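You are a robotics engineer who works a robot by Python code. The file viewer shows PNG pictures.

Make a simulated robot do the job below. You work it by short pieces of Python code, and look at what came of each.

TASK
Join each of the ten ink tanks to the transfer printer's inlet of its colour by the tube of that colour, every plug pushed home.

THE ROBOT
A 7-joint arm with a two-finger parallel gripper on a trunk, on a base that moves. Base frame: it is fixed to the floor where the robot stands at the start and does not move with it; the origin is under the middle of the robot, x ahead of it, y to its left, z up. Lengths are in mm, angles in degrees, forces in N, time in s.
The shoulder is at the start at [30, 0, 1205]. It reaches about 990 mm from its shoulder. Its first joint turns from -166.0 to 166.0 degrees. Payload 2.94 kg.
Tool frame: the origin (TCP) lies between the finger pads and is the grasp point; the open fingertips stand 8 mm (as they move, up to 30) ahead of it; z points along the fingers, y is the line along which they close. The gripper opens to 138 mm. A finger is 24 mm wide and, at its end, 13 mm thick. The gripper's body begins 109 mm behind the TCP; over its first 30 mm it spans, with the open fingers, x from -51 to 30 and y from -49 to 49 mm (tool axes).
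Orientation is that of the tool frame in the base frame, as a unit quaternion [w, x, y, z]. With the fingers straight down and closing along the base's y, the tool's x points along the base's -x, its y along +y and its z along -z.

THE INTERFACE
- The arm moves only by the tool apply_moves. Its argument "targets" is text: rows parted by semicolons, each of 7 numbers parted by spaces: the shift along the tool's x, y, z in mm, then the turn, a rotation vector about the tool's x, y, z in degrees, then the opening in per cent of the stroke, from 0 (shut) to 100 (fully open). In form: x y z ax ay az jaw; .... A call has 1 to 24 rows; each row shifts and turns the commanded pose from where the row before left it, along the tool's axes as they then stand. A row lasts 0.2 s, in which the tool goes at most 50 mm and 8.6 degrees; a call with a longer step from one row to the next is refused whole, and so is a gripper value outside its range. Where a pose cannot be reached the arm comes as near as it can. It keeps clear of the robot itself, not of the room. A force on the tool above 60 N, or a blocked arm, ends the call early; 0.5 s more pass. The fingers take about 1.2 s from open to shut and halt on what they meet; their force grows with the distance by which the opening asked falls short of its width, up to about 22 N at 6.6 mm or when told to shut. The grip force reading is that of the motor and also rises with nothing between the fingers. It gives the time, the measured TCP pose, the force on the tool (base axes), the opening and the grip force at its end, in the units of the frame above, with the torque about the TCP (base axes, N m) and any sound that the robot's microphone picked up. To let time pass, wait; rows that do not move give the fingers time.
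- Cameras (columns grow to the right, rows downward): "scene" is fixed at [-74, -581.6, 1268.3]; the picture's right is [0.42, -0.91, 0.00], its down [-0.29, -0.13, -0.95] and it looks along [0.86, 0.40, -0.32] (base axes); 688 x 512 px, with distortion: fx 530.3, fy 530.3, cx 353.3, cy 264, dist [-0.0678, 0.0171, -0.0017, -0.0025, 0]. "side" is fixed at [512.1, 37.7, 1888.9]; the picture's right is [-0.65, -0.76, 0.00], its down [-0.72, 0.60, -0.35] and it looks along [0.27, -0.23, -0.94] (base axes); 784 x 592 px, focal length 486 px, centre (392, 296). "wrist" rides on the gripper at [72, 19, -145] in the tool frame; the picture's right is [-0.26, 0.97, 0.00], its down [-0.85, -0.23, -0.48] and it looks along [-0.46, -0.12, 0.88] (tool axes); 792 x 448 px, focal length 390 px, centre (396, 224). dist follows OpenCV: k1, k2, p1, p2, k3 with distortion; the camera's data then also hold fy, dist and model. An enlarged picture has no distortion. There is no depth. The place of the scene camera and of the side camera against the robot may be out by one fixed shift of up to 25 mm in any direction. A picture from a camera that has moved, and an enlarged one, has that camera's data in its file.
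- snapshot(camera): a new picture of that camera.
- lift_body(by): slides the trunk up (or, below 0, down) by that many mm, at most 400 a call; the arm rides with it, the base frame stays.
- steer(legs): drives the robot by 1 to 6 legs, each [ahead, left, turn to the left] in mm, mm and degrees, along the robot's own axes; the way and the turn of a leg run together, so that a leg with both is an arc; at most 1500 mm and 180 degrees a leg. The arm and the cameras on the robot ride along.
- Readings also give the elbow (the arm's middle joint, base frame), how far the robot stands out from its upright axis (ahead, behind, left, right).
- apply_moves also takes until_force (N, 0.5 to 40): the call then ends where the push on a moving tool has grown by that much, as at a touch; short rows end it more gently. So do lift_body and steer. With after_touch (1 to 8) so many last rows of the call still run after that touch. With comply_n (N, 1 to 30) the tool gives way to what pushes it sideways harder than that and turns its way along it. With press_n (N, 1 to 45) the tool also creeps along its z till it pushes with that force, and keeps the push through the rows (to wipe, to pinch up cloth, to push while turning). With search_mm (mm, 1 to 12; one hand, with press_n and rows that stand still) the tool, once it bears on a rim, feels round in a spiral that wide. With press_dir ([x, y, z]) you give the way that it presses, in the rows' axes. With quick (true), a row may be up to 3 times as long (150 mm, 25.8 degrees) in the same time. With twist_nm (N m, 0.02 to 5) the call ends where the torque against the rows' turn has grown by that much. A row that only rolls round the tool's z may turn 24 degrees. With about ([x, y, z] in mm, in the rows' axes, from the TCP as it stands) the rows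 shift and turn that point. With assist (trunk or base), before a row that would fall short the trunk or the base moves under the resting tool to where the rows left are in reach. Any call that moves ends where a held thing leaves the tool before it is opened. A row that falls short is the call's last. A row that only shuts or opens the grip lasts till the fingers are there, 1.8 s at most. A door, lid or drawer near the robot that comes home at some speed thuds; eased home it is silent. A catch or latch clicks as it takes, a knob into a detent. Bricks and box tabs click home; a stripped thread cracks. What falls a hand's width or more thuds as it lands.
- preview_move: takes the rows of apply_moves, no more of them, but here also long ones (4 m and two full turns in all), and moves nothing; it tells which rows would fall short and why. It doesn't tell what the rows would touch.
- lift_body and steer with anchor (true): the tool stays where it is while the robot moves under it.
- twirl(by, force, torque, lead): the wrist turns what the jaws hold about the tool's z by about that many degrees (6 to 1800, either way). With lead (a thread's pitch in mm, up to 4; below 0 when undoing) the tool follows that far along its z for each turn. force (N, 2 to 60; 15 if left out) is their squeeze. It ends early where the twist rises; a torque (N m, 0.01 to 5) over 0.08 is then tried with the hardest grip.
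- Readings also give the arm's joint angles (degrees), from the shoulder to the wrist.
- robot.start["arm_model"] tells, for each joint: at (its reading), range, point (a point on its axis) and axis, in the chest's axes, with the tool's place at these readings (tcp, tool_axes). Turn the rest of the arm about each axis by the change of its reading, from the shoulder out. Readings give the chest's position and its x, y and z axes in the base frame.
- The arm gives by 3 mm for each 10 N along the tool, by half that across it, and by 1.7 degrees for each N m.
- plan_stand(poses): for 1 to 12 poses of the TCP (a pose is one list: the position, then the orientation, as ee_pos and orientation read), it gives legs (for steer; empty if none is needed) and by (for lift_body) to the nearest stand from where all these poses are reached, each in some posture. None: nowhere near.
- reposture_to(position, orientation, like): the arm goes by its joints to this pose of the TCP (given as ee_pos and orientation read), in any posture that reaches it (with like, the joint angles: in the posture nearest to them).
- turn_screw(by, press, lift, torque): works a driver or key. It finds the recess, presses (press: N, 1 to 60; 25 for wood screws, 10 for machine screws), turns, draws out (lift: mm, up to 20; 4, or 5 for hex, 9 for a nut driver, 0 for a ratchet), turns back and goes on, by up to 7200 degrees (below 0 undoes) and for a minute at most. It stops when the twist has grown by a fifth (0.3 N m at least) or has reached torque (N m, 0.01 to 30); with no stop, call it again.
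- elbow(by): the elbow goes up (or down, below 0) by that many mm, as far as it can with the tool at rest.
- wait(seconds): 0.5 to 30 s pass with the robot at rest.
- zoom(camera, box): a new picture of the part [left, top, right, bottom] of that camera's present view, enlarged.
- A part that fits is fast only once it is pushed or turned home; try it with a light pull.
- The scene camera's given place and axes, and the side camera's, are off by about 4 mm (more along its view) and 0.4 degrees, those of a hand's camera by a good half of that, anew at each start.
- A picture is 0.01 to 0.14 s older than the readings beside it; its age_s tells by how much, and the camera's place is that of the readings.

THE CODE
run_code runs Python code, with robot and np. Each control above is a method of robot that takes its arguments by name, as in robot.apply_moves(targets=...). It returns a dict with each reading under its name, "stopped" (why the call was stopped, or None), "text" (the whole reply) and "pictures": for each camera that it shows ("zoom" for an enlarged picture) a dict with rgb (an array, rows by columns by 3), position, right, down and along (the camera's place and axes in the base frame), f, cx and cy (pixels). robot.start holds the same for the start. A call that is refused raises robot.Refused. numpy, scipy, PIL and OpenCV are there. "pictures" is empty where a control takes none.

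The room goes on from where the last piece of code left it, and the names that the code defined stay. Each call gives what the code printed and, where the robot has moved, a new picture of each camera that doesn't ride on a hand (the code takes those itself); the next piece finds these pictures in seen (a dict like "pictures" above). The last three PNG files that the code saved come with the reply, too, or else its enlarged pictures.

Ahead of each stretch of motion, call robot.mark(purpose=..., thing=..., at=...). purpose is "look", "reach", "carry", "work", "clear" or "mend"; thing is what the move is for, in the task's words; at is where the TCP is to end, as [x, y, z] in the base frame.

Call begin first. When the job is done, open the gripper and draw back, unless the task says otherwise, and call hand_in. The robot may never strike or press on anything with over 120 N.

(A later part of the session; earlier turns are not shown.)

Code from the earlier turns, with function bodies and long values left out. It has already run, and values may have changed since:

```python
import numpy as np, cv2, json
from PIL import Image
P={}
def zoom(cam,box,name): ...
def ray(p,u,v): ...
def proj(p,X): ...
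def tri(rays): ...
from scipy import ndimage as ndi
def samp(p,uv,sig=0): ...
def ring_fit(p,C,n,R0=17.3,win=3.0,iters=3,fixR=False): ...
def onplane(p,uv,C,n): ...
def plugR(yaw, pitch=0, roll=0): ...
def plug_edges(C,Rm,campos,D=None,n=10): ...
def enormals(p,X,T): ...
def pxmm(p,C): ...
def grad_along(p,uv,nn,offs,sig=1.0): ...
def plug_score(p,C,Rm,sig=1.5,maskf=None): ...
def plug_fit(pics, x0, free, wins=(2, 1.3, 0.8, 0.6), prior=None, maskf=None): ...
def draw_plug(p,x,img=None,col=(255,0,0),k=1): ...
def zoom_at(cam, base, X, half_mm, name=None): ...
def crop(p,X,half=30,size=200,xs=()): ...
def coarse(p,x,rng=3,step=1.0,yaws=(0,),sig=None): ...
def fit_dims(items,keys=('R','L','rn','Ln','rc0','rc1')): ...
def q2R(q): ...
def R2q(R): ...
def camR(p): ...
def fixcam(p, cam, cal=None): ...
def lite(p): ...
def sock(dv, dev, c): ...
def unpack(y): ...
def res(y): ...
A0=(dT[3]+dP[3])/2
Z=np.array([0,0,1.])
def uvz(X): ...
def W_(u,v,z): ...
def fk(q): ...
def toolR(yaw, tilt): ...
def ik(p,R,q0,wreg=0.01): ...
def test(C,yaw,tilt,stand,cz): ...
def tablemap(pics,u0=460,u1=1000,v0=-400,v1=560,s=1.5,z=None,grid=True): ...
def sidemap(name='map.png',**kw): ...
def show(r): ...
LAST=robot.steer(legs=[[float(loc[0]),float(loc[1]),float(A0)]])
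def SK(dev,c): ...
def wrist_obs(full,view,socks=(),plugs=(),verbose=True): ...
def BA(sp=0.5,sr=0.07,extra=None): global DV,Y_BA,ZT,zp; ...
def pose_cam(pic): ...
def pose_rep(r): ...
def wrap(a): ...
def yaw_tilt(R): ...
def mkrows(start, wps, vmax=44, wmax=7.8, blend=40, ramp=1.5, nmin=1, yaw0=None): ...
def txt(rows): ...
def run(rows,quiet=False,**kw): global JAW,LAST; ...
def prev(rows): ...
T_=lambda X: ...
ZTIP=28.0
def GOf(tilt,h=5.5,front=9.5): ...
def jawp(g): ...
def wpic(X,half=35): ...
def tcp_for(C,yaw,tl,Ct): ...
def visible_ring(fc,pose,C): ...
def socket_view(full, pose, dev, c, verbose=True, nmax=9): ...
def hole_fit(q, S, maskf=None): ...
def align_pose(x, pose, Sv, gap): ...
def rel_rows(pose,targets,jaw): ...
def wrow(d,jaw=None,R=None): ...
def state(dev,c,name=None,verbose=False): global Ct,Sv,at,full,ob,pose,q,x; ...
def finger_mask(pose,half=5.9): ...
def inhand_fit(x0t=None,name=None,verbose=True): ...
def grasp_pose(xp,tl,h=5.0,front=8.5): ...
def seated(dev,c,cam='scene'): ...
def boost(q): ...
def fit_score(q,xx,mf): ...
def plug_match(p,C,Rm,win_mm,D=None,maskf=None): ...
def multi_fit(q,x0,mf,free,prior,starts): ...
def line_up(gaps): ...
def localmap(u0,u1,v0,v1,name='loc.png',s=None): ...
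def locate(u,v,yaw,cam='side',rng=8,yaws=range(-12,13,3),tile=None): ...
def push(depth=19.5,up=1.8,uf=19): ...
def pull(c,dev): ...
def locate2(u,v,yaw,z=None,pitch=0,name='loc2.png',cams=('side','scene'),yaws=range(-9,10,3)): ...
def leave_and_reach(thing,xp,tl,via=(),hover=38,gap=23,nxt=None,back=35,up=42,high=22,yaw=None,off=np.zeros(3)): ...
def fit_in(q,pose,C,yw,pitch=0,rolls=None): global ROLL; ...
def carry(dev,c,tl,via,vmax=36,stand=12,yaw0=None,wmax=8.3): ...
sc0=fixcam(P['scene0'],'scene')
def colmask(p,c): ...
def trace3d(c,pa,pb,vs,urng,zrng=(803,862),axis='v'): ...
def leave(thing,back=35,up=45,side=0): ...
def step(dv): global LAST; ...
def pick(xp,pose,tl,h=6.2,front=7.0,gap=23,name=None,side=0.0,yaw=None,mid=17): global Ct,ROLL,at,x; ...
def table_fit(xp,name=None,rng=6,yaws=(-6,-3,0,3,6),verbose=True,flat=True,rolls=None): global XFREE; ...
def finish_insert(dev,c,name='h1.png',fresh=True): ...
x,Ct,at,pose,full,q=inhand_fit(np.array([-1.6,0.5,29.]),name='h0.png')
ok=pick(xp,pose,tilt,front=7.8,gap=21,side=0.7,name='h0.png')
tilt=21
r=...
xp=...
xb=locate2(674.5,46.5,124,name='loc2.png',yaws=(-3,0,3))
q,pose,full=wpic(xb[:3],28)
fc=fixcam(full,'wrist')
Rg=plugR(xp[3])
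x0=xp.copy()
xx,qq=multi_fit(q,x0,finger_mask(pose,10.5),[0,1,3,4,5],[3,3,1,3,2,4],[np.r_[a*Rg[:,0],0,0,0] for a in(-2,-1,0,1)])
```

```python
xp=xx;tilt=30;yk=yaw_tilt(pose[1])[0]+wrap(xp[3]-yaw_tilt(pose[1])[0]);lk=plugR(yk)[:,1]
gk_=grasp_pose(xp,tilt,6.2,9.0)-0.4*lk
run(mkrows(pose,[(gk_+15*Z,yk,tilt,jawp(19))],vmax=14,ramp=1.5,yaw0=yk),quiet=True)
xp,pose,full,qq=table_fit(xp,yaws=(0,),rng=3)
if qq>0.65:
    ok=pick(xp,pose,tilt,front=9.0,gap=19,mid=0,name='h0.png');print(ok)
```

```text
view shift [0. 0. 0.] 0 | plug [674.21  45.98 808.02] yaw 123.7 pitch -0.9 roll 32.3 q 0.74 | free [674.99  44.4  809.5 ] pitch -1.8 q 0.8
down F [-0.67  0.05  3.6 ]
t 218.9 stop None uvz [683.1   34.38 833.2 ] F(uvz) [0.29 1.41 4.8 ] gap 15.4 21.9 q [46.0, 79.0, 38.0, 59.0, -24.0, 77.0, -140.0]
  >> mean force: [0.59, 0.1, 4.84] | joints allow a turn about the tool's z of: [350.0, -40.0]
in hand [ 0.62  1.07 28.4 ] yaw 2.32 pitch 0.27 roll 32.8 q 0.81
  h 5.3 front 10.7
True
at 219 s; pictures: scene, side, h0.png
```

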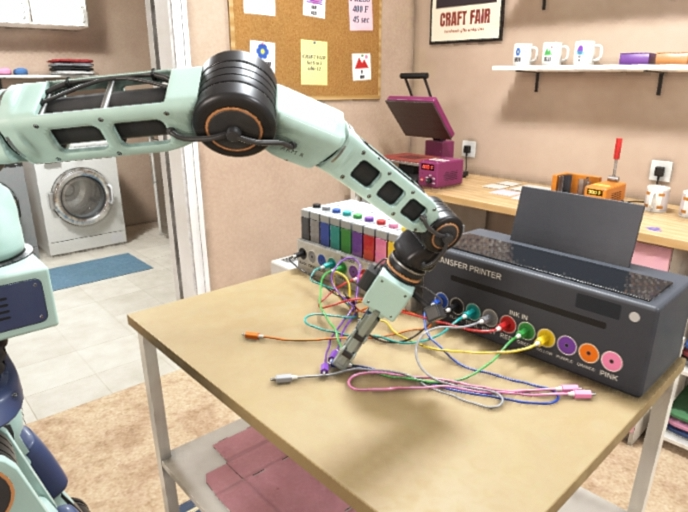

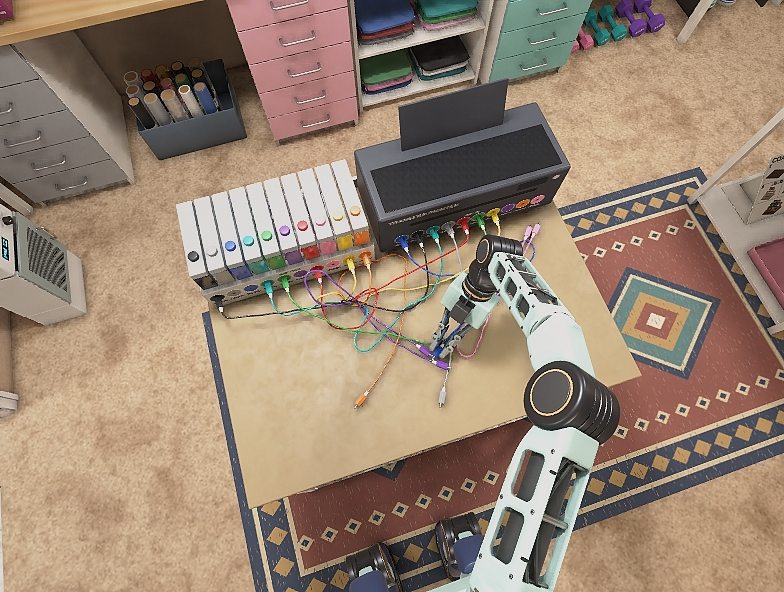

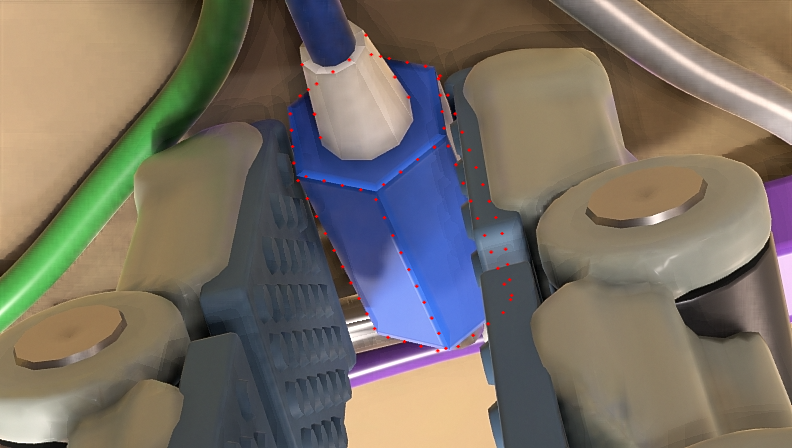

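```python
if carry('T','blue',tilt-x[4],[(675,45,850,123),(715,140,890,98),(770,300,902,62),(850,408,897,18),(902,412,876,0)],vmax=32,stand=10):
    e=state('T','blue');Image.fromarray(full['rgb']).save('w.png')
    print(finish_insert('T','blue',fresh=False))
    MP=sidemap(s=1.3)
```

```text
t 223.4 stop None uvz [896.35 407.76 872.7 ] F(uvz) [0.93 0.38 0.4 ] gap 15.4 21.7 q [-33.0, 64.0, -24.0, 77.0, 32.0, 15.0, -2.0]
  >> joints allow a turn about the tool's z of: [200.0, -240.0]
in hand [ 0.62  1.04 29.21] yaw 2.72 pitch -0.45 roll 30.8 q 0.84
  tip-socket [-5.17 -1.06 -2.28] centre-socket [-27.65  -1.99  -2.1 ] yaw 2.4 pitch -0.4 tilt 29.8 nrings 5
in hand [ 0.57  1.04 29.3 ] yaw 2.76 pitch 0.37 roll 30.8 q 0.86
  tip-socket [-2.85  0.35 -1.62] centre-socket [-25.35   0.29  -1.77] yaw 0.2 pitch 0.4 tilt 30.6 nrings 6
t 226.7 stop None uvz [910.4  411.45 876.8 ] F(uvz) [-17.69  -0.86   1.7 ] gap 15.4 22.0 q [-34.0, 68.0, -28.0, 70.0, 32.0, 22.0, 4.0]
  >> joints allow a turn about the tool's z of: [190.0, -240.0] | heard: snap
in hand [ 1.08  0.93 27.52] yaw 1.55 pitch 0.82 roll 29.3 q 0.81
  tip-socket [7.51 0.24 1.43] centre-socket [-14.98   0.77   1.11] yaw -1.3 pitch 0.8 tilt 28.4 nrings 6
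t 227.8 stop None uvz [909.56 411.64 876.8 ] F(uvz) [ 5.55 -0.11 -1.8 ] gap 15.4 21.9 q [-35.0, 66.0, -28.0, 73.0, 32.0, 19.0, 3.0]
  >> mean force: [4.67, -1.59, -1.7] | joints allow a turn about the tool's z of: [190.0, -240.0]
pull holds 5.6
True
at 228 s; pictures: scene, side, w.png, map.png
```

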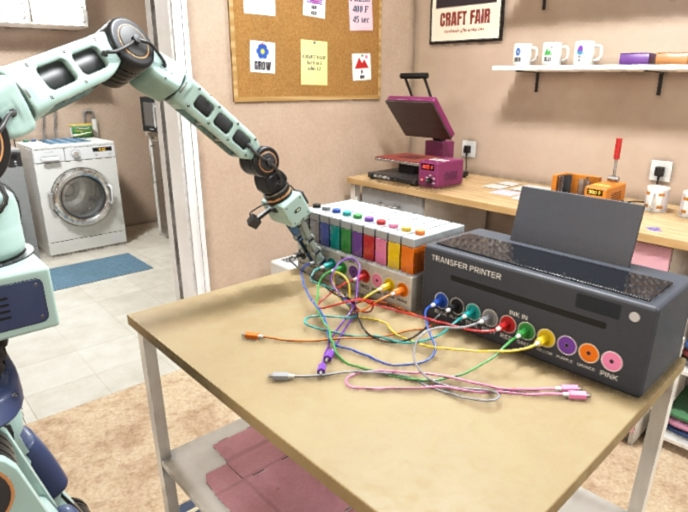

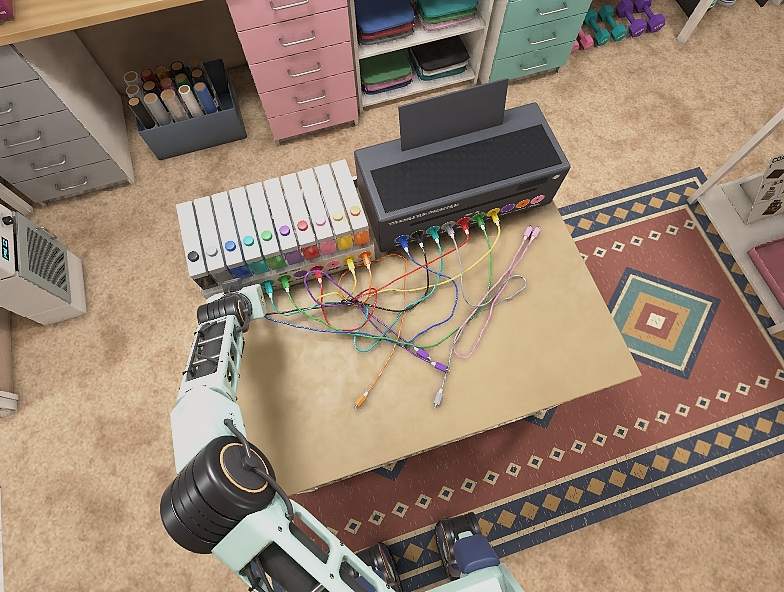

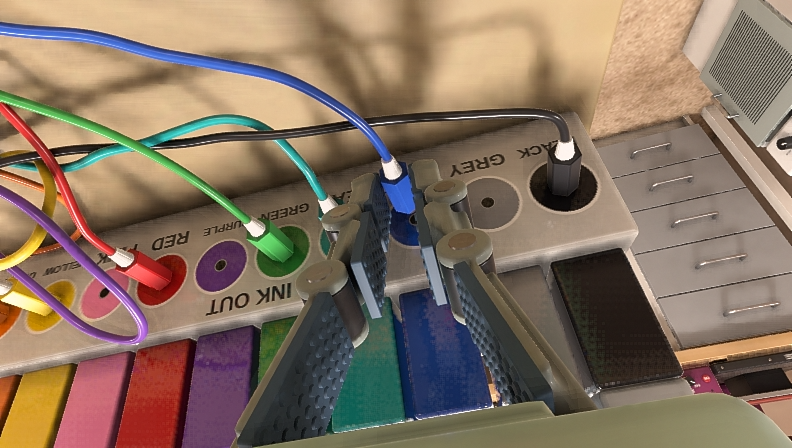

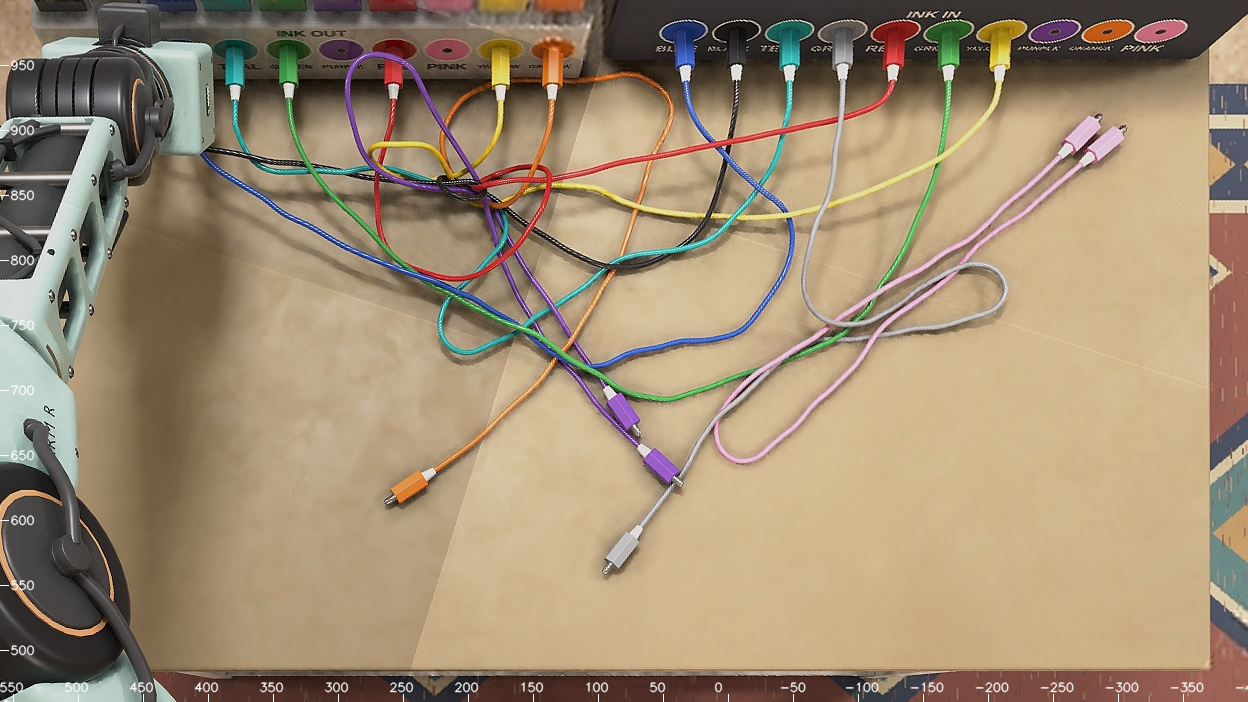

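```python
xn0=locate2(895,-272,-45,cams=('side',),name=None);xn1=locate2(887,-290,-47,cams=('side',),name=None)
print(plugR(xn0[3]).T@(xn1[:3]-xn0[:3]))
zs_=fixcam(zoom_at('side',fixcam(P['side0'],'side'),W_(860,230,880),110),'side');zc_=fixcam(zoom_at('scene',sc0,W_(860,230,880),90),'scene')
print(trace3d('purple',zs_,zc_,range(200,290,10),(830,930),(850,960)))
leave('blue tube plug',back=60,up=105,side=-25)
tilt=22;dk=plugR(xn0[3])[:,0];g=grasp_pose(xn0,tilt,6.2,7.0)
robot.mark(purpose='reach',thing='pink tube plug',at=g.round().tolist())
step(-245)
rows=mkrows(pose_rep(LAST),[(W_(835,-100,960),A0-25,24,jawp(23)),(g+10*dk+70*Z,xn0[3],tilt,jawp(23)),(g+10*dk+44*Z,xn0[3],tilt,jawp(23))],ramp=2);print(prev(rows));run(rows)
xn1,pose,full,qq=table_fit(xn1,rng=3)
xn0,pose,full,qq=table_fit(xn0,'w.png',rng=3)
print(plugR(xn0[3]).T@(xn1[:3]-xn0[:3]))
```

```text
located [ 894.3  -269.68  808.02] yaw -44.8 pitch 0.0 roll 30 q 0.63
located [ 886.76 -287.24  808.02] yaw -49.8 pitch 0.0 roll 30 q 0.61
[  7.04 -17.76   0.  ]
[[848.0, 210.0, 903.0], [868.0, 220.0, 891.0], [887.0, 230.0, 886.0], [888.0, 240.0, 929.0], [890.0, 250.0, 921.0], [912.0, 260.0, 901.0], [915.0, 270.0, 895.0], [862.0, 280.0, 871.0]]
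t 232.9 stop None uvz [847.05 137.82 981.4 ] F(uvz) [-0.04  0.09  0.5 ] gap 22.7 0.0 q [-39.0, 47.0, -30.0, 94.0, 29.0, 18.0, 0.0]
chest [ 170.48  -22.99 1206.6 ] [150.3, -85.5, -22.3] [701.0, 283.0, 283.0, 283.0]
every row is in reach
t 235.9 stop None uvz [ 889.67 -267.39  876.7 ] F(uvz) [-0.65 -0.26  0.3 ] gap 22.7 0.0 q [-2.0, 72.0, -36.0, 62.0, 35.0, 36.0, 13.0]
  >> joints allow a turn about the tool's z of: [170.0, -230.0]
view shift [-0.11  0.06 -0.2 ] 2 | plug [ 886.51 -287.33  807.82] yaw -49.8 pitch 1.5 roll 30.2 q 0.86 | free [ 886.37 -287.1   808.13] pitch 1.3 q 0.87
view shift [-0.07  0.05 -0.25] 2 | plug [ 894.09 -269.79  807.77] yaw -44.7 pitch 1.4 roll 30.2 q 0.81 | free [ 891.97 -266.9   812.27] pitch -0.6 q 0.75
[  6.96 -17.8    0.05]
at 236 s; pictures: scene, side, w.png
```

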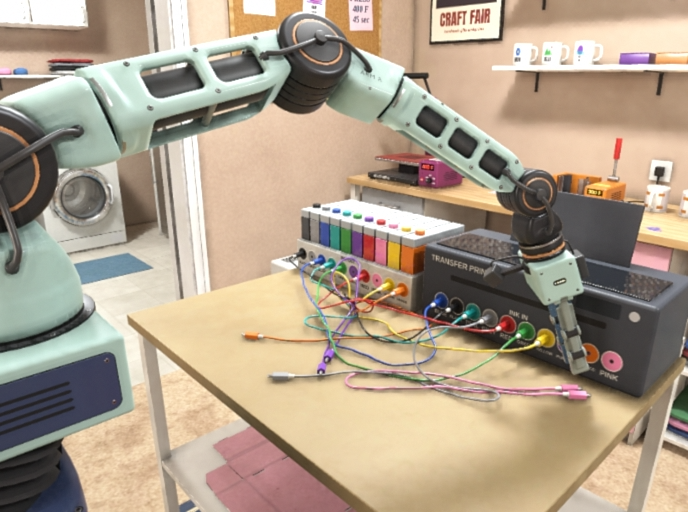

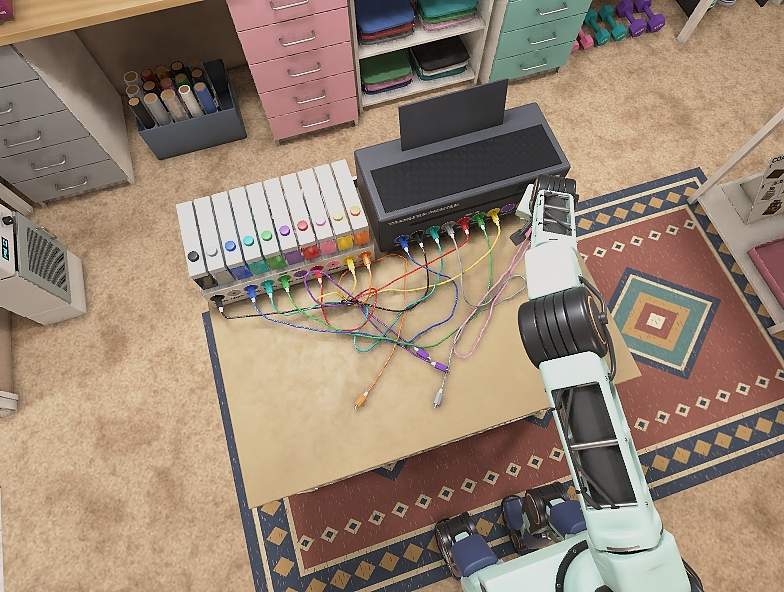

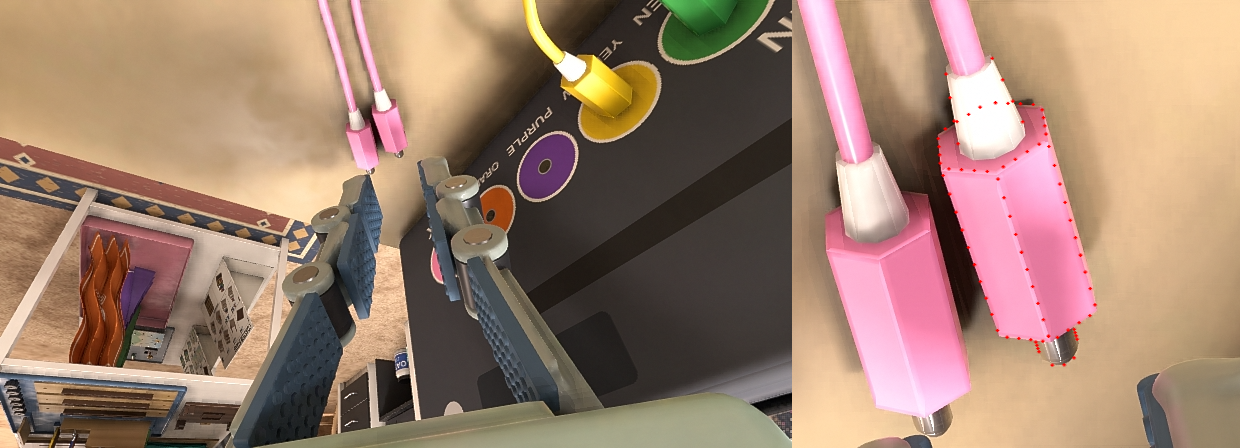

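```python
yk=xn0[3];dk=plugR(yk)[:,0];lk=plugR(yk)[:,1];g=grasp_pose(xn0,tilt,6.2,7.0)-0.4*lk;J=jawp(23)
robot.mark(purpose='work',thing='slide the second pink plug aside to make room for a finger',at=(g+19*dk+12*Z-10*lk).round().tolist())
rows=mkrows(pose,[(g+19*dk+24*Z,yk,tilt,J),(g+19*dk+12.0*Z,yk,tilt,J)],vmax=12,ramp=2.5)
run(rows+[np.r_[np.zeros(6),J]]*2)
def mforce(): return uvz(LAST.get('mean force',LAST['wrist_force']))
f=mforce()[2];print(f)
if f<1.5: run([wrow(-0.9*Z),wrow(0*Z),wrow(0*Z)]);f=mforce()[2];print(f)
if 1.2<f<7:
    run([wrow(-2*lk,jawp(27)),wrow(-3*lk,jawp(33)),wrow(-3*lk,jawp(39)),wrow(-2*lk,jawp(43)),wrow(0*lk,jawp(43)),wrow(0*lk,jawp(43))])
    run([wrow(4*Z,jawp(43)),wrow(3*Z+2*lk-4*dk,jawp(36)),wrow(4*lk-8*dk,jawp(28)),wrow(4*lk-7*dk,jawp(23))])
x1=xn1.copy();x1[:3]-=18*lk
xn1,pose,full,qq=table_fit(x1,rng=9,yaws=range(-15,16,3))
xn0,pose,full,qq=table_fit(xn0,'w.png',rng=5)
print(plugR(xn0[3]).T@(xn1[:3]-xn0[:3]))
```

```text
t 237.4 stop None uvz [ 896.85 -272.02  844.4 ] F(uvz) [ 1.27 -0.99  2.1 ] gap 22.7 0.0 q [-0.0, 76.0, -35.0, 57.0, 35.0, 36.0, 14.0]
  >> mean force: [0.11, -0.52, 2.14] | joints allow a turn about the tool's z of: [170.0, -230.0]
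2.14
t 238.8 stop None uvz [ 886.58 -279.13  843.9 ] F(uvz) [-1.47  0.16  3.3 ] gap 43.7 0.4 q [0.0, 76.0, -34.0, 59.0, 35.0, 35.0, 13.0]
  >> mean force: [-0.99, 1.21, 2.89] | joints allow a turn about the tool's z of: [170.0, -230.0]
t 240.1 stop None uvz [ 882.34 -258.18  848.9 ] F(uvz) [ 0.   -0.54  0.2 ] gap 22.8 0.0 q [-2.0, 73.0, -34.0, 63.0, 35.0, 33.0, 13.0]
  >> joints allow a turn about the tool's z of: [170.0, -230.0]
view shift [-0.67 -0.09  0.36] 3 | plug [ 880.13 -288.5   808.38] yaw -47.1 pitch 0.2 roll 16.1 q 0.51 | free [ 880.05 -288.39  808.43] pitch -0.3 q 0.48
view shift [-0.68 -0.09  0.36] 3 | plug [ 893.47 -269.71  808.37] yaw -45.0 pitch -0.0 roll 30.2 q 0.84 | free [ 892.9  -268.98  809.32] pitch -0.3 q 0.87
[  3.86 -22.72   0.  ]
at 240 s; pictures: scene, side, w.png
```

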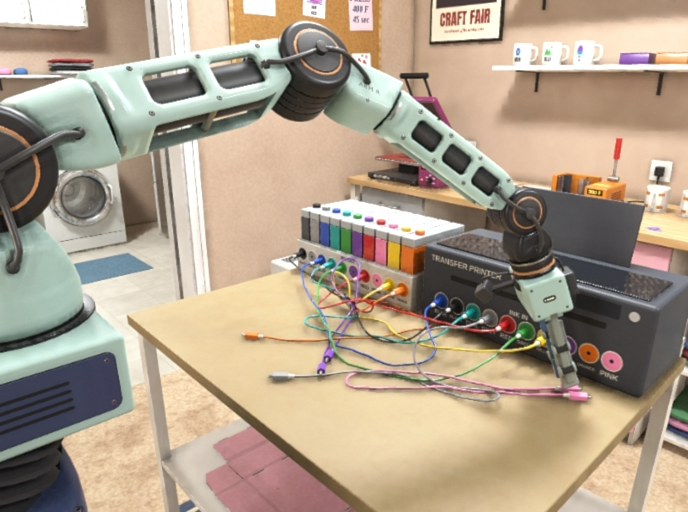

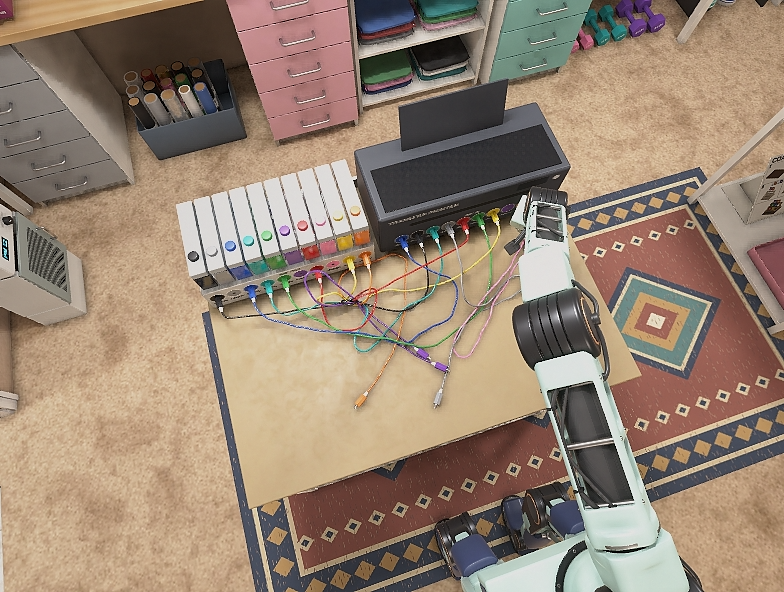

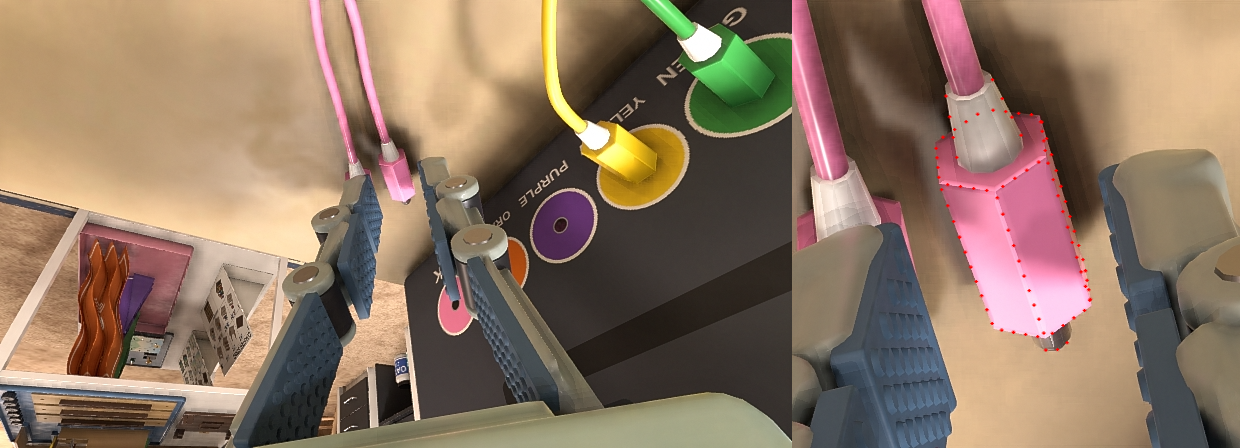

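```python
x1=locate2(881,-289,-49,cams=('scene',),name='loc2.png');print(plugR(xn0[3]).T@(x1[:3]-xn0[:3]))
fc=fixcam(full,'wrist');Rg=plugR(xn0[3])
q=fixcam(zoom_at('wrist',fc,xn0[:3]-12*lk-8*dk,26),'wrist');Image.fromarray(q['rgb']).save('w.png')
print('N1 cone end',Rg.T@(onplane(fc,(352.5,163),[0,0,808.3],Z)-xn0[:3]),'N0 cone end',Rg.T@(onplane(fc,(387.5,142.5),[0,0,808.3],Z)-xn0[:3]))
```

```text
located [ 884.13 -289.67  808.02] yaw -52.4 pitch 0.0 roll 28 q 0.75
[  7.51 -20.72  -0.36]
N1 cone end [-15.15 -19.47  -0.07] N0 cone end [-21.98   0.44  -0.07]
at 240 s; pictures: loc2.png, w.png
```

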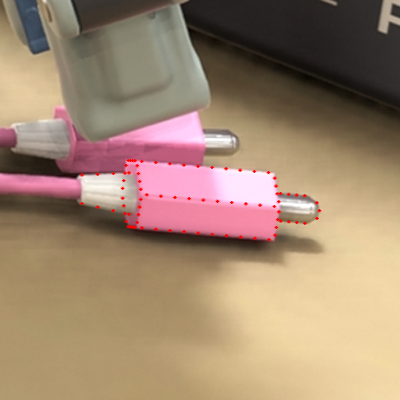

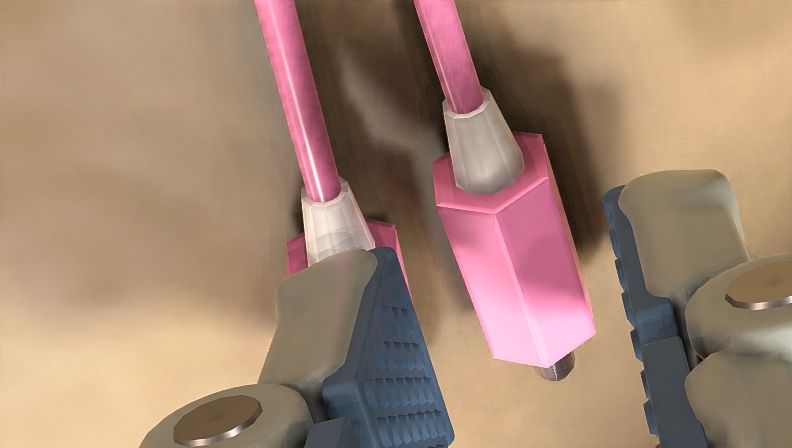

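```python
q=fixcam(zoom_at('wrist',fc,xn0[:3]-10*lk-35*dk,40),'wrist');m=colmask(q,'pink')
hsv=cv2.cvtColor(q['rgb'],cv2.COLOR_RGB2HSV).astype(int);m=((hsv[...,0]>155)|(hsv[...,0]<2))&(hsv[...,1]>40)
for a in range(-25,-70,-5):
    hz=max(2.5,6.5-(-a-23)*0.1);ls=np.arange(-35,15,0.1)
    X=xn0[:3]+a*Rg[:,0]+ls[:,None]*Rg[:,1]+(hz-6.5)*Z;uv=proj(q,X)
    v_=ndi.map_coordinates(m.astype(float),[uv[:,1]-.5,uv[:,0]-.5],order=1)>0.5;v_=ndi.binary_closing(v_,np.ones(12))
    e_=np.flatnonzero(np.diff(v_.astype(int)));print(a,ls[e_].round(1))
Image.fromarray(q['rgb']).save('w.png')
```

```text
-25 [-19.6 -15.5  -2.3   1.9]
-30 [-19.  -15.   -2.2   1.9]
-35 [-18.5 -14.3  -2.2   1.9]
-40 [-17.8 -13.7  -2.2   2. ]
-45 [-17.4 -13.2  -2.1   2.2]
-50 [-17.  -12.9  -1.9   2.3]
-55 [-16.6 -12.6  -1.5   2.6]
-60 [-16.2 -12.1  -1.1   3.1]
-65 [-15.9 -11.7  -0.4   3.8]
at 240 s; pictures: w.png
```

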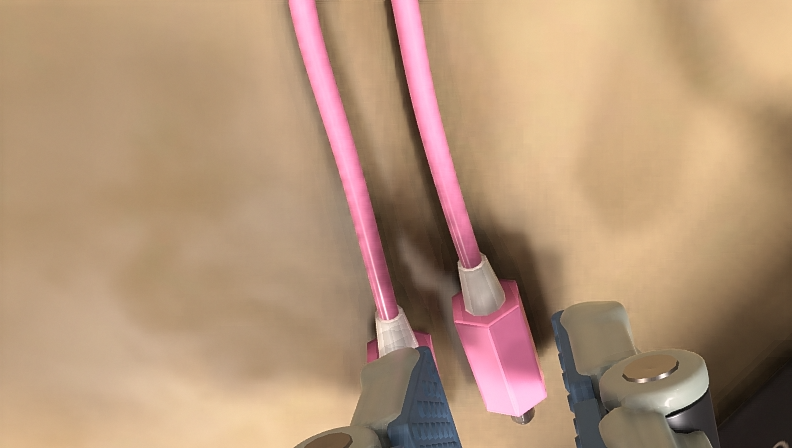

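```python
import inspect
r=robot.snapshot(camera='wrist')
from PIL import Image
Image.fromarray(r['pictures']['wrist']['rgb']).resize((1584,896),Image.LANCZOS).save('w.png')
print(r['text'][:1500])
sidemap()
```

```text
taken
at 240 s; pictures: w.png, map.png
```

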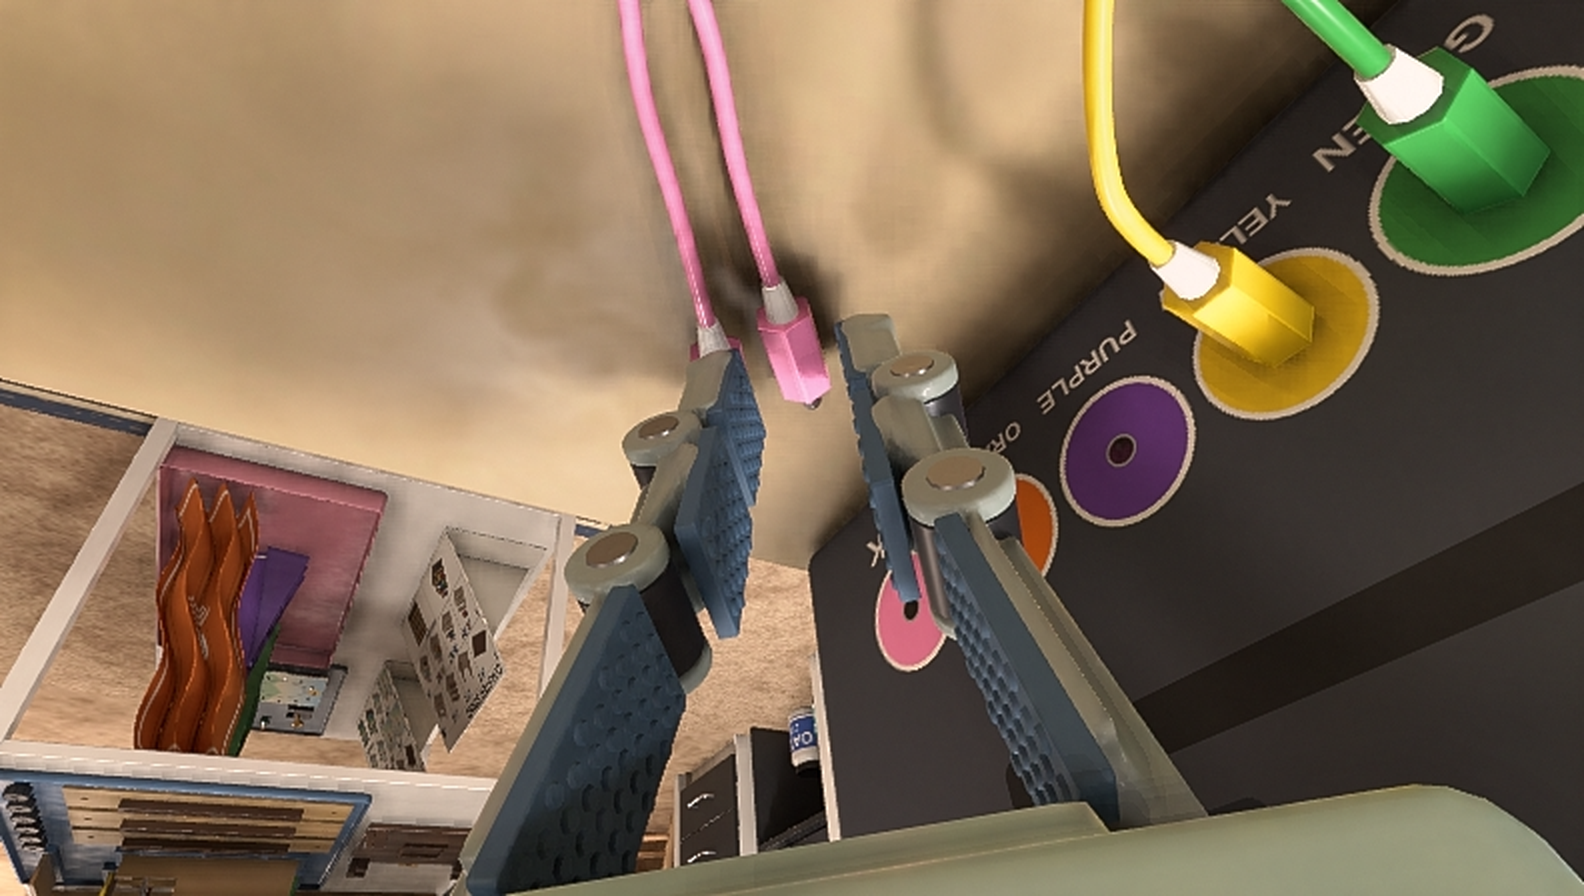

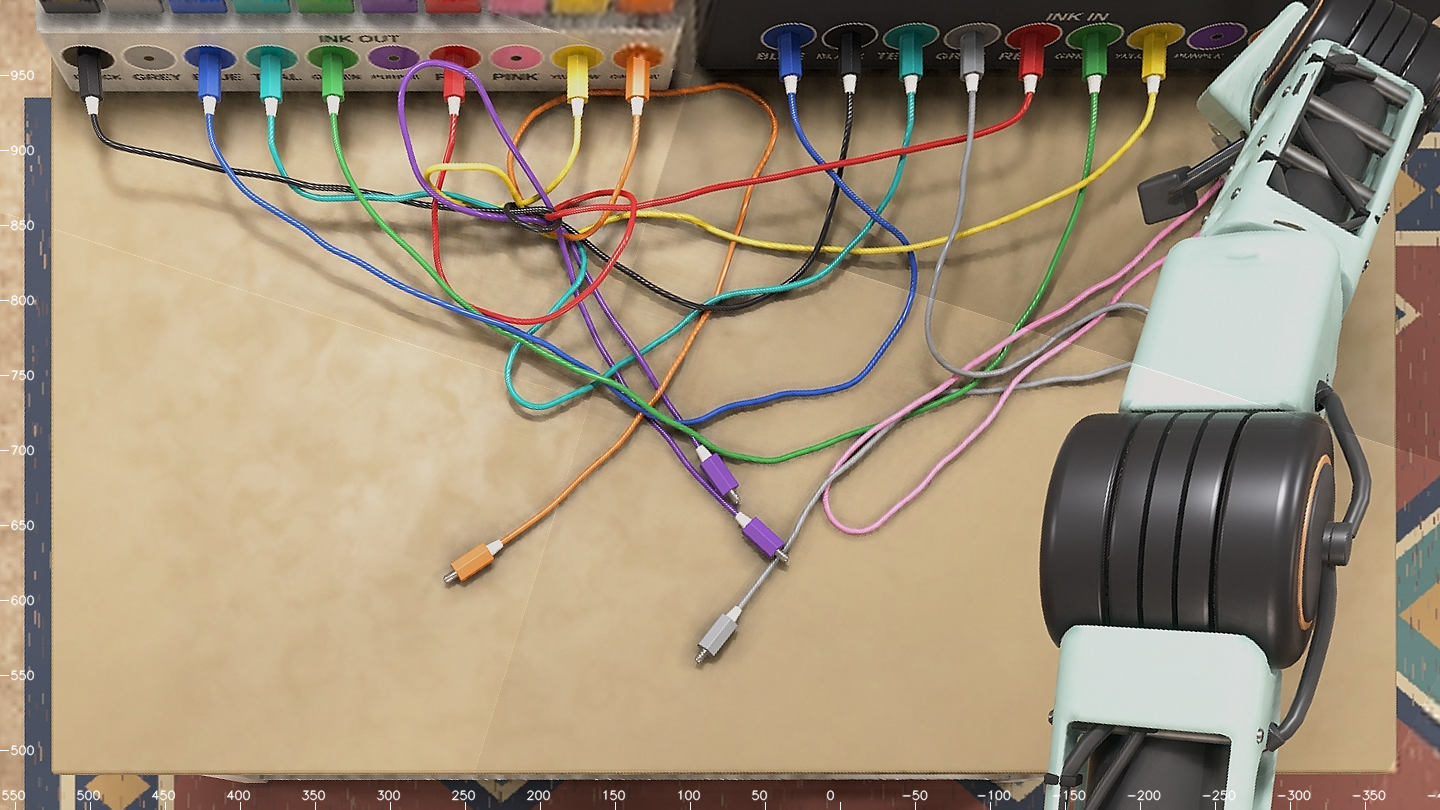

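```python
r=robot.snapshot(camera='scene')
Image.fromarray(r['pictures']['scene']['rgb']).resize((1376,1024),Image.LANCZOS).save('sc.png')
print(uvz(xn0[:3]),xn0[3]-A0, dk,lk,yk)
p,R=pose_rep(LAST);print(uvz(p),yaw_tilt(R))
c=p+R@np.array([12,0,28])-xn0[:3];print('back corner a,l,h',c@dk,c@lk,c[2]+6.5)
```

```text
[ 893.47 -269.71  808.37] -44.995730763589904 [ 0.39 -0.92 -0.  ] [0.92 0.39 0.  ] -66.9781724289848
[ 882.34 -258.18  848.9 ] (np.float64(-67.08008783006152), np.float64(21.946115407253846))
back corner a,l,h -16.687453487755352 0.2851807913064824 16.569885273222326
at 240 s; pictures: sc.png
```

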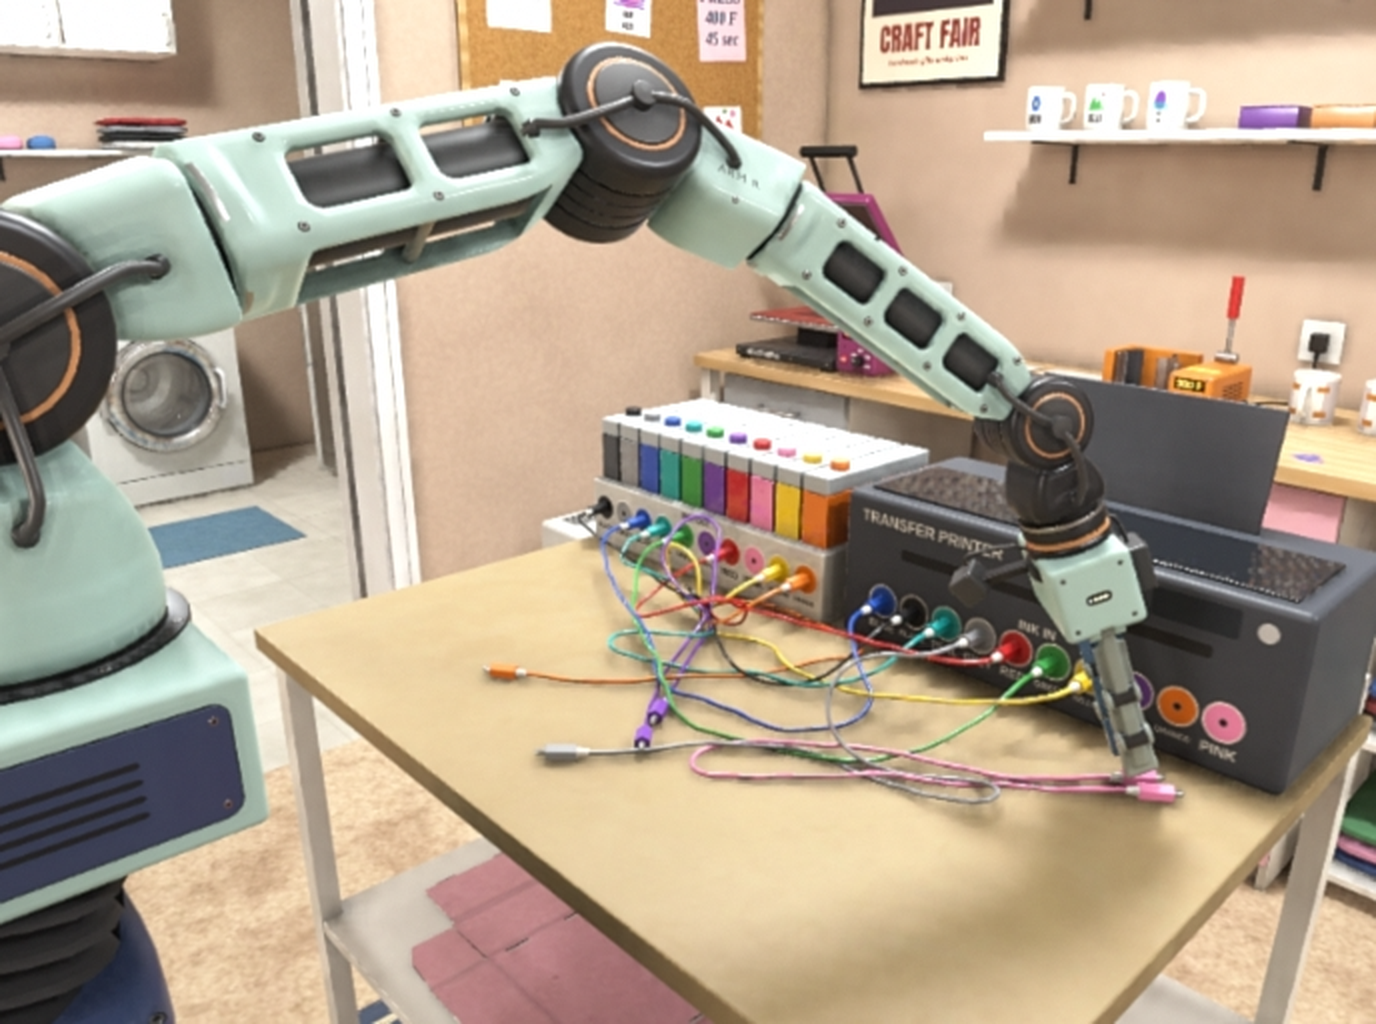

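```python
TL=25
def corner_pose(a,l,h,tl=TL,yw=None):
    yw=yk if yw is None else yw
    c=xn0[:3]+a*dk+l*lk+(h-6.5)*Z
    return c-toolR(yw,tl)@np.array([12,0,ZTIP])
print(ZTIP)
g=corner_pose(22,0.3,17.5)
robot.mark(purpose='reach',thing='pink tube plug (for the pink ink tank)',at=corner_pose(-15,0,0.5).round().tolist())
rows=mkrows(pose_rep(LAST),[(g,yk,TL,jawp(12))],vmax=16,ramp=2)
print(prev(rows),len(rows))
run(rows+[np.r_[np.zeros(6),jawp(12)]])
q,pose,full=wpic(xn0[:3]+10*dk-10*lk,40)
Image.fromarray(np.vstack([full['rgb'],q['rgb']])).save('w.png')
p,R=pose_rep(LAST);c=p+R@np.array([12,0,ZTIP])-xn0[:3];print('back corner a,l,h',c@dk,c@lk,c[2]+6.5)
```

```text
28.0
every row is in reach 4
t 241.7 stop None uvz [ 907.88 -283.39  852.2 ] F(uvz) [0.46 0.73 0.  ] gap 12.2 0.0 q [0.0, 77.0, -36.0, 55.0, 34.0, 34.0, 15.0]
  >> joints allow a turn about the tool's z of: [170.0, -230.0]
back corner a,l,h 20.680325622266363 0.3475264852384588 19.87354920068094
at 242 s; pictures: scene, side, w.png
```

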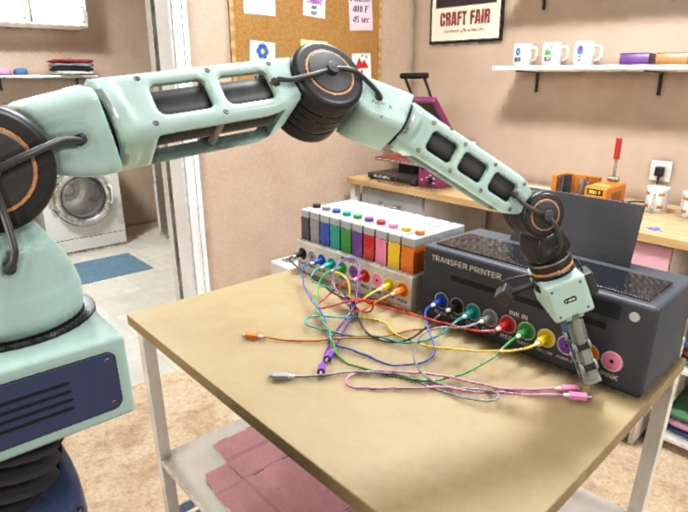

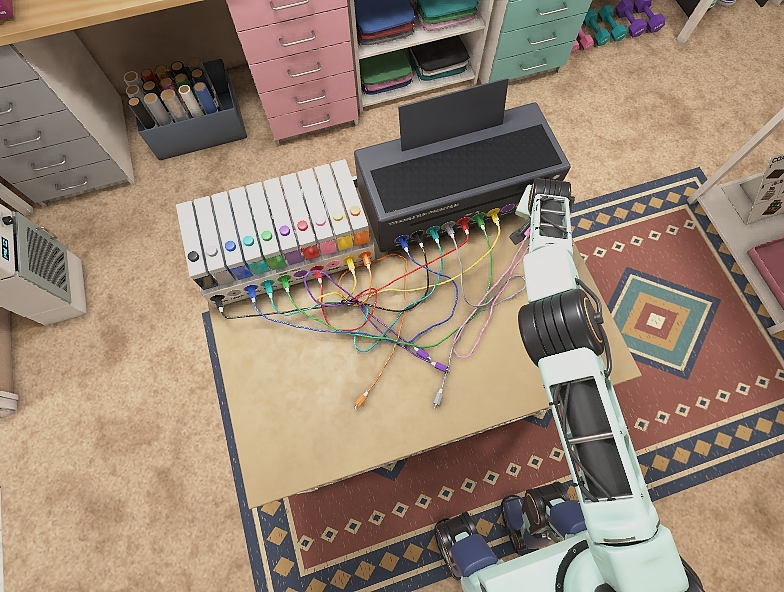

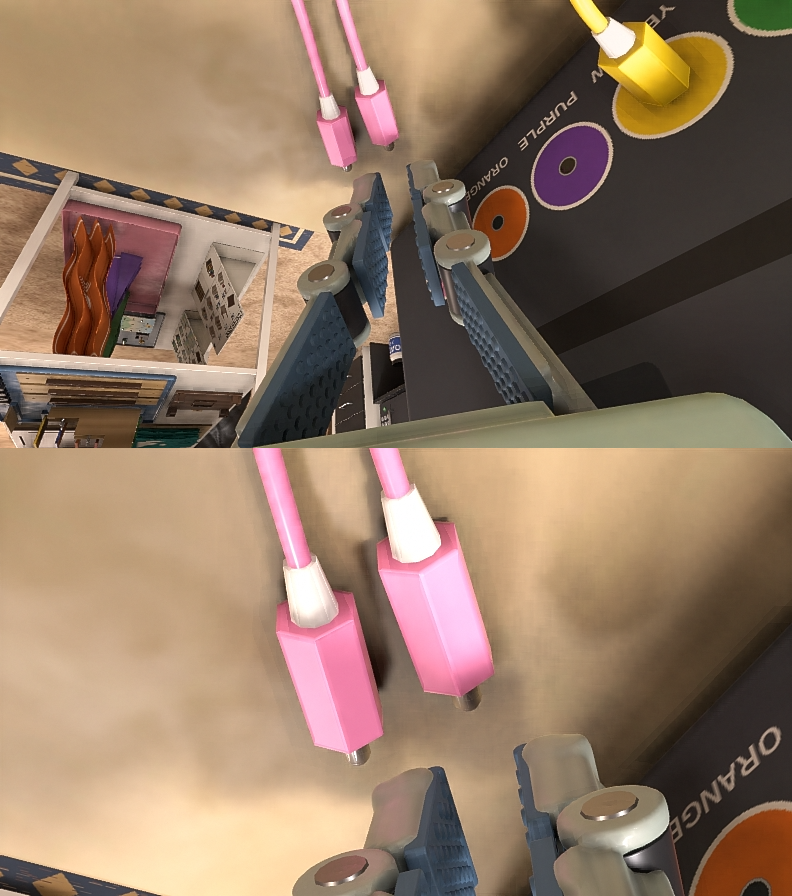

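```python
xa,pose,full,qa=table_fit(xn0,'w0.png',rng=3,yaws=(-3,0,3),rolls=(0,30))
x1=xn0.copy();x1[:3]+=7.5*dk-20.7*lk;x1[3]-=7
xb,pose,full,qb=table_fit(x1,'w1.png',rng=3,yaws=(-3,0,3),rolls=(0,30))
for xx in (xa,xb):
    d=xx[:3]-xn0[:3];print(d@dk,d@lk,d[2],xx[3]-yk)
p,R=pose;c=p+R@np.array([12,0,ZTIP])-xn0[:3];print('back corner (cam pose) a,l,h',c@dk,c@lk,c[2]+6.5)
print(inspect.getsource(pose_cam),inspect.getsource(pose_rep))
```

```text
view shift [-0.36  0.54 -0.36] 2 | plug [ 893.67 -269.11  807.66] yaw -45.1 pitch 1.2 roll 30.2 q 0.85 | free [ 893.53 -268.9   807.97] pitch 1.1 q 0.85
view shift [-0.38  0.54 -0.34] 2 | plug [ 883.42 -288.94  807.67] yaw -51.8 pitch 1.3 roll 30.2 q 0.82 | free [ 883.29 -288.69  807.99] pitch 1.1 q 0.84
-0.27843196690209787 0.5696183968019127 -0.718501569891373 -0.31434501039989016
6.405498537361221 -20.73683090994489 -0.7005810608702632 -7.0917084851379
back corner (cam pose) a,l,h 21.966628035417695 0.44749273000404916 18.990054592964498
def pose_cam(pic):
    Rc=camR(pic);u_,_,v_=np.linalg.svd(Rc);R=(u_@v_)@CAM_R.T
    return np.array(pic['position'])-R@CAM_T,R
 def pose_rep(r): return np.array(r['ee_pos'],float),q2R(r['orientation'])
at 242 s; pictures: w0.png, w1.png
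```

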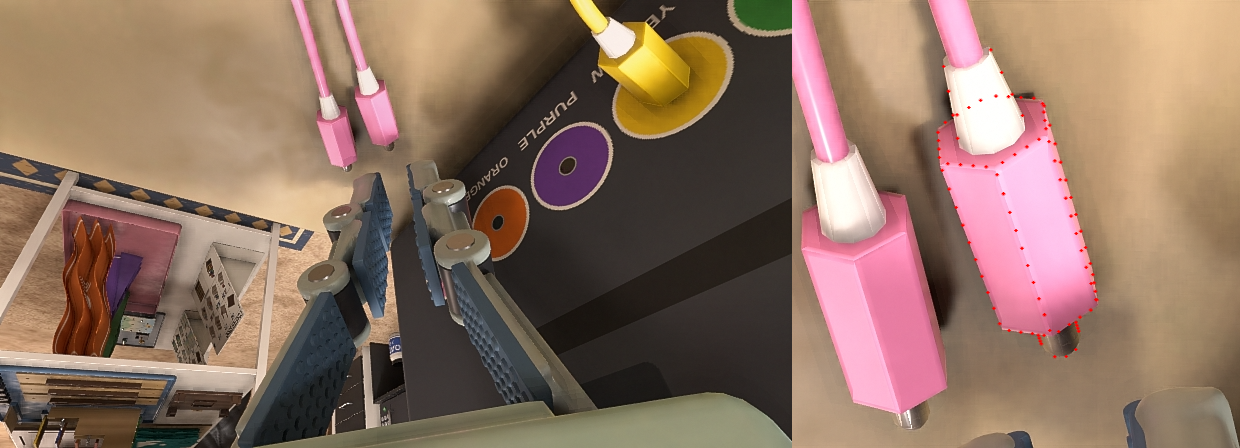

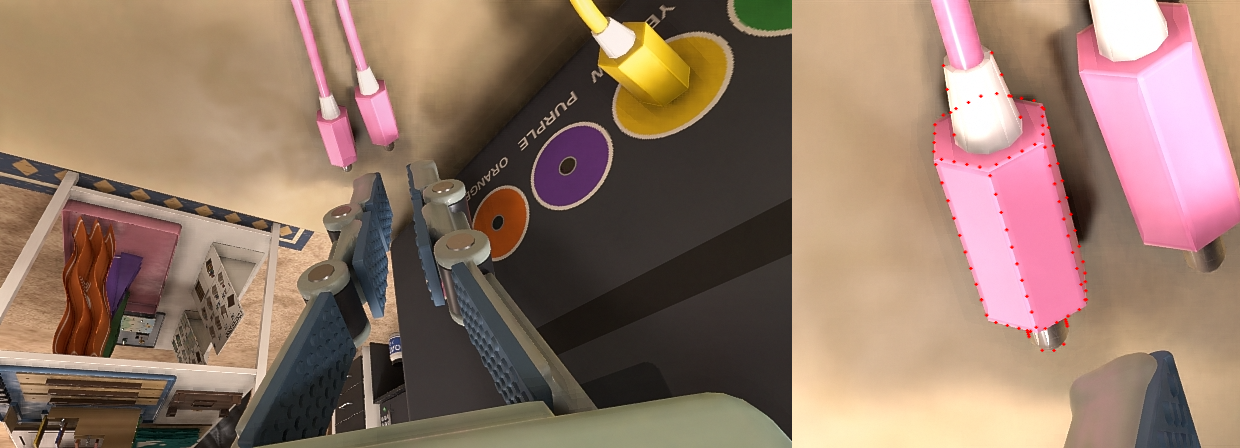

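```python
xn0=xa.copy();yk=xn0[3];dk=plugR(yk)[:,0];lk=np.cross(Z,dk)
rows=mkrows(pose,[(corner_pose(26.5,0.4,13),yk,TL,jawp(12)),(corner_pose(27.5,0.4,3.0),yk,TL,jawp(12))],vmax=7,ramp=1.5,blend=4)
run(rows,until_force=5)
if not LAST['stopped']:
    run([np.r_[np.zeros(6),jawp(22)]])
    q,pose,full=wpic(xn0[:3]+10*dk-10*lk,40)
    Image.fromarray(np.vstack([full['rgb'],q['rgb']])).save('w.png')
    p,R=pose;c=p+R@np.array([12,0,ZTIP])-xn0[:3];print('back corner a,l,h',c@dk,c@lk,c[2]+6.5)
```

```text
t 242.9 stop None uvz [ 912.93 -288.35  834.3 ] F(uvz) [-0.66 -1.03 -0.2 ] gap 12.2 0.0 q [2.0, 80.0, -36.0, 52.0, 35.0, 34.0, 17.0]
  >> joints allow a turn about the tool's z of: [170.0, -230.0]
t 243.6 stop None uvz [ 912.5  -288.09  834.5 ] F(uvz) [-0.41 -0.06  0.3 ] gap 22.6 0.1 q [1.0, 80.0, -36.0, 52.0, 35.0, 34.0, 16.0]
  >> mean force: [0.03, -0.19, -0.25] | joints allow a turn about the tool's z of: [170.0, -230.0]
back corner a,l,h 27.84028718052395 0.7244411439454 3.3324651599212984
at 244 s; pictures: scene, side, w.png
```

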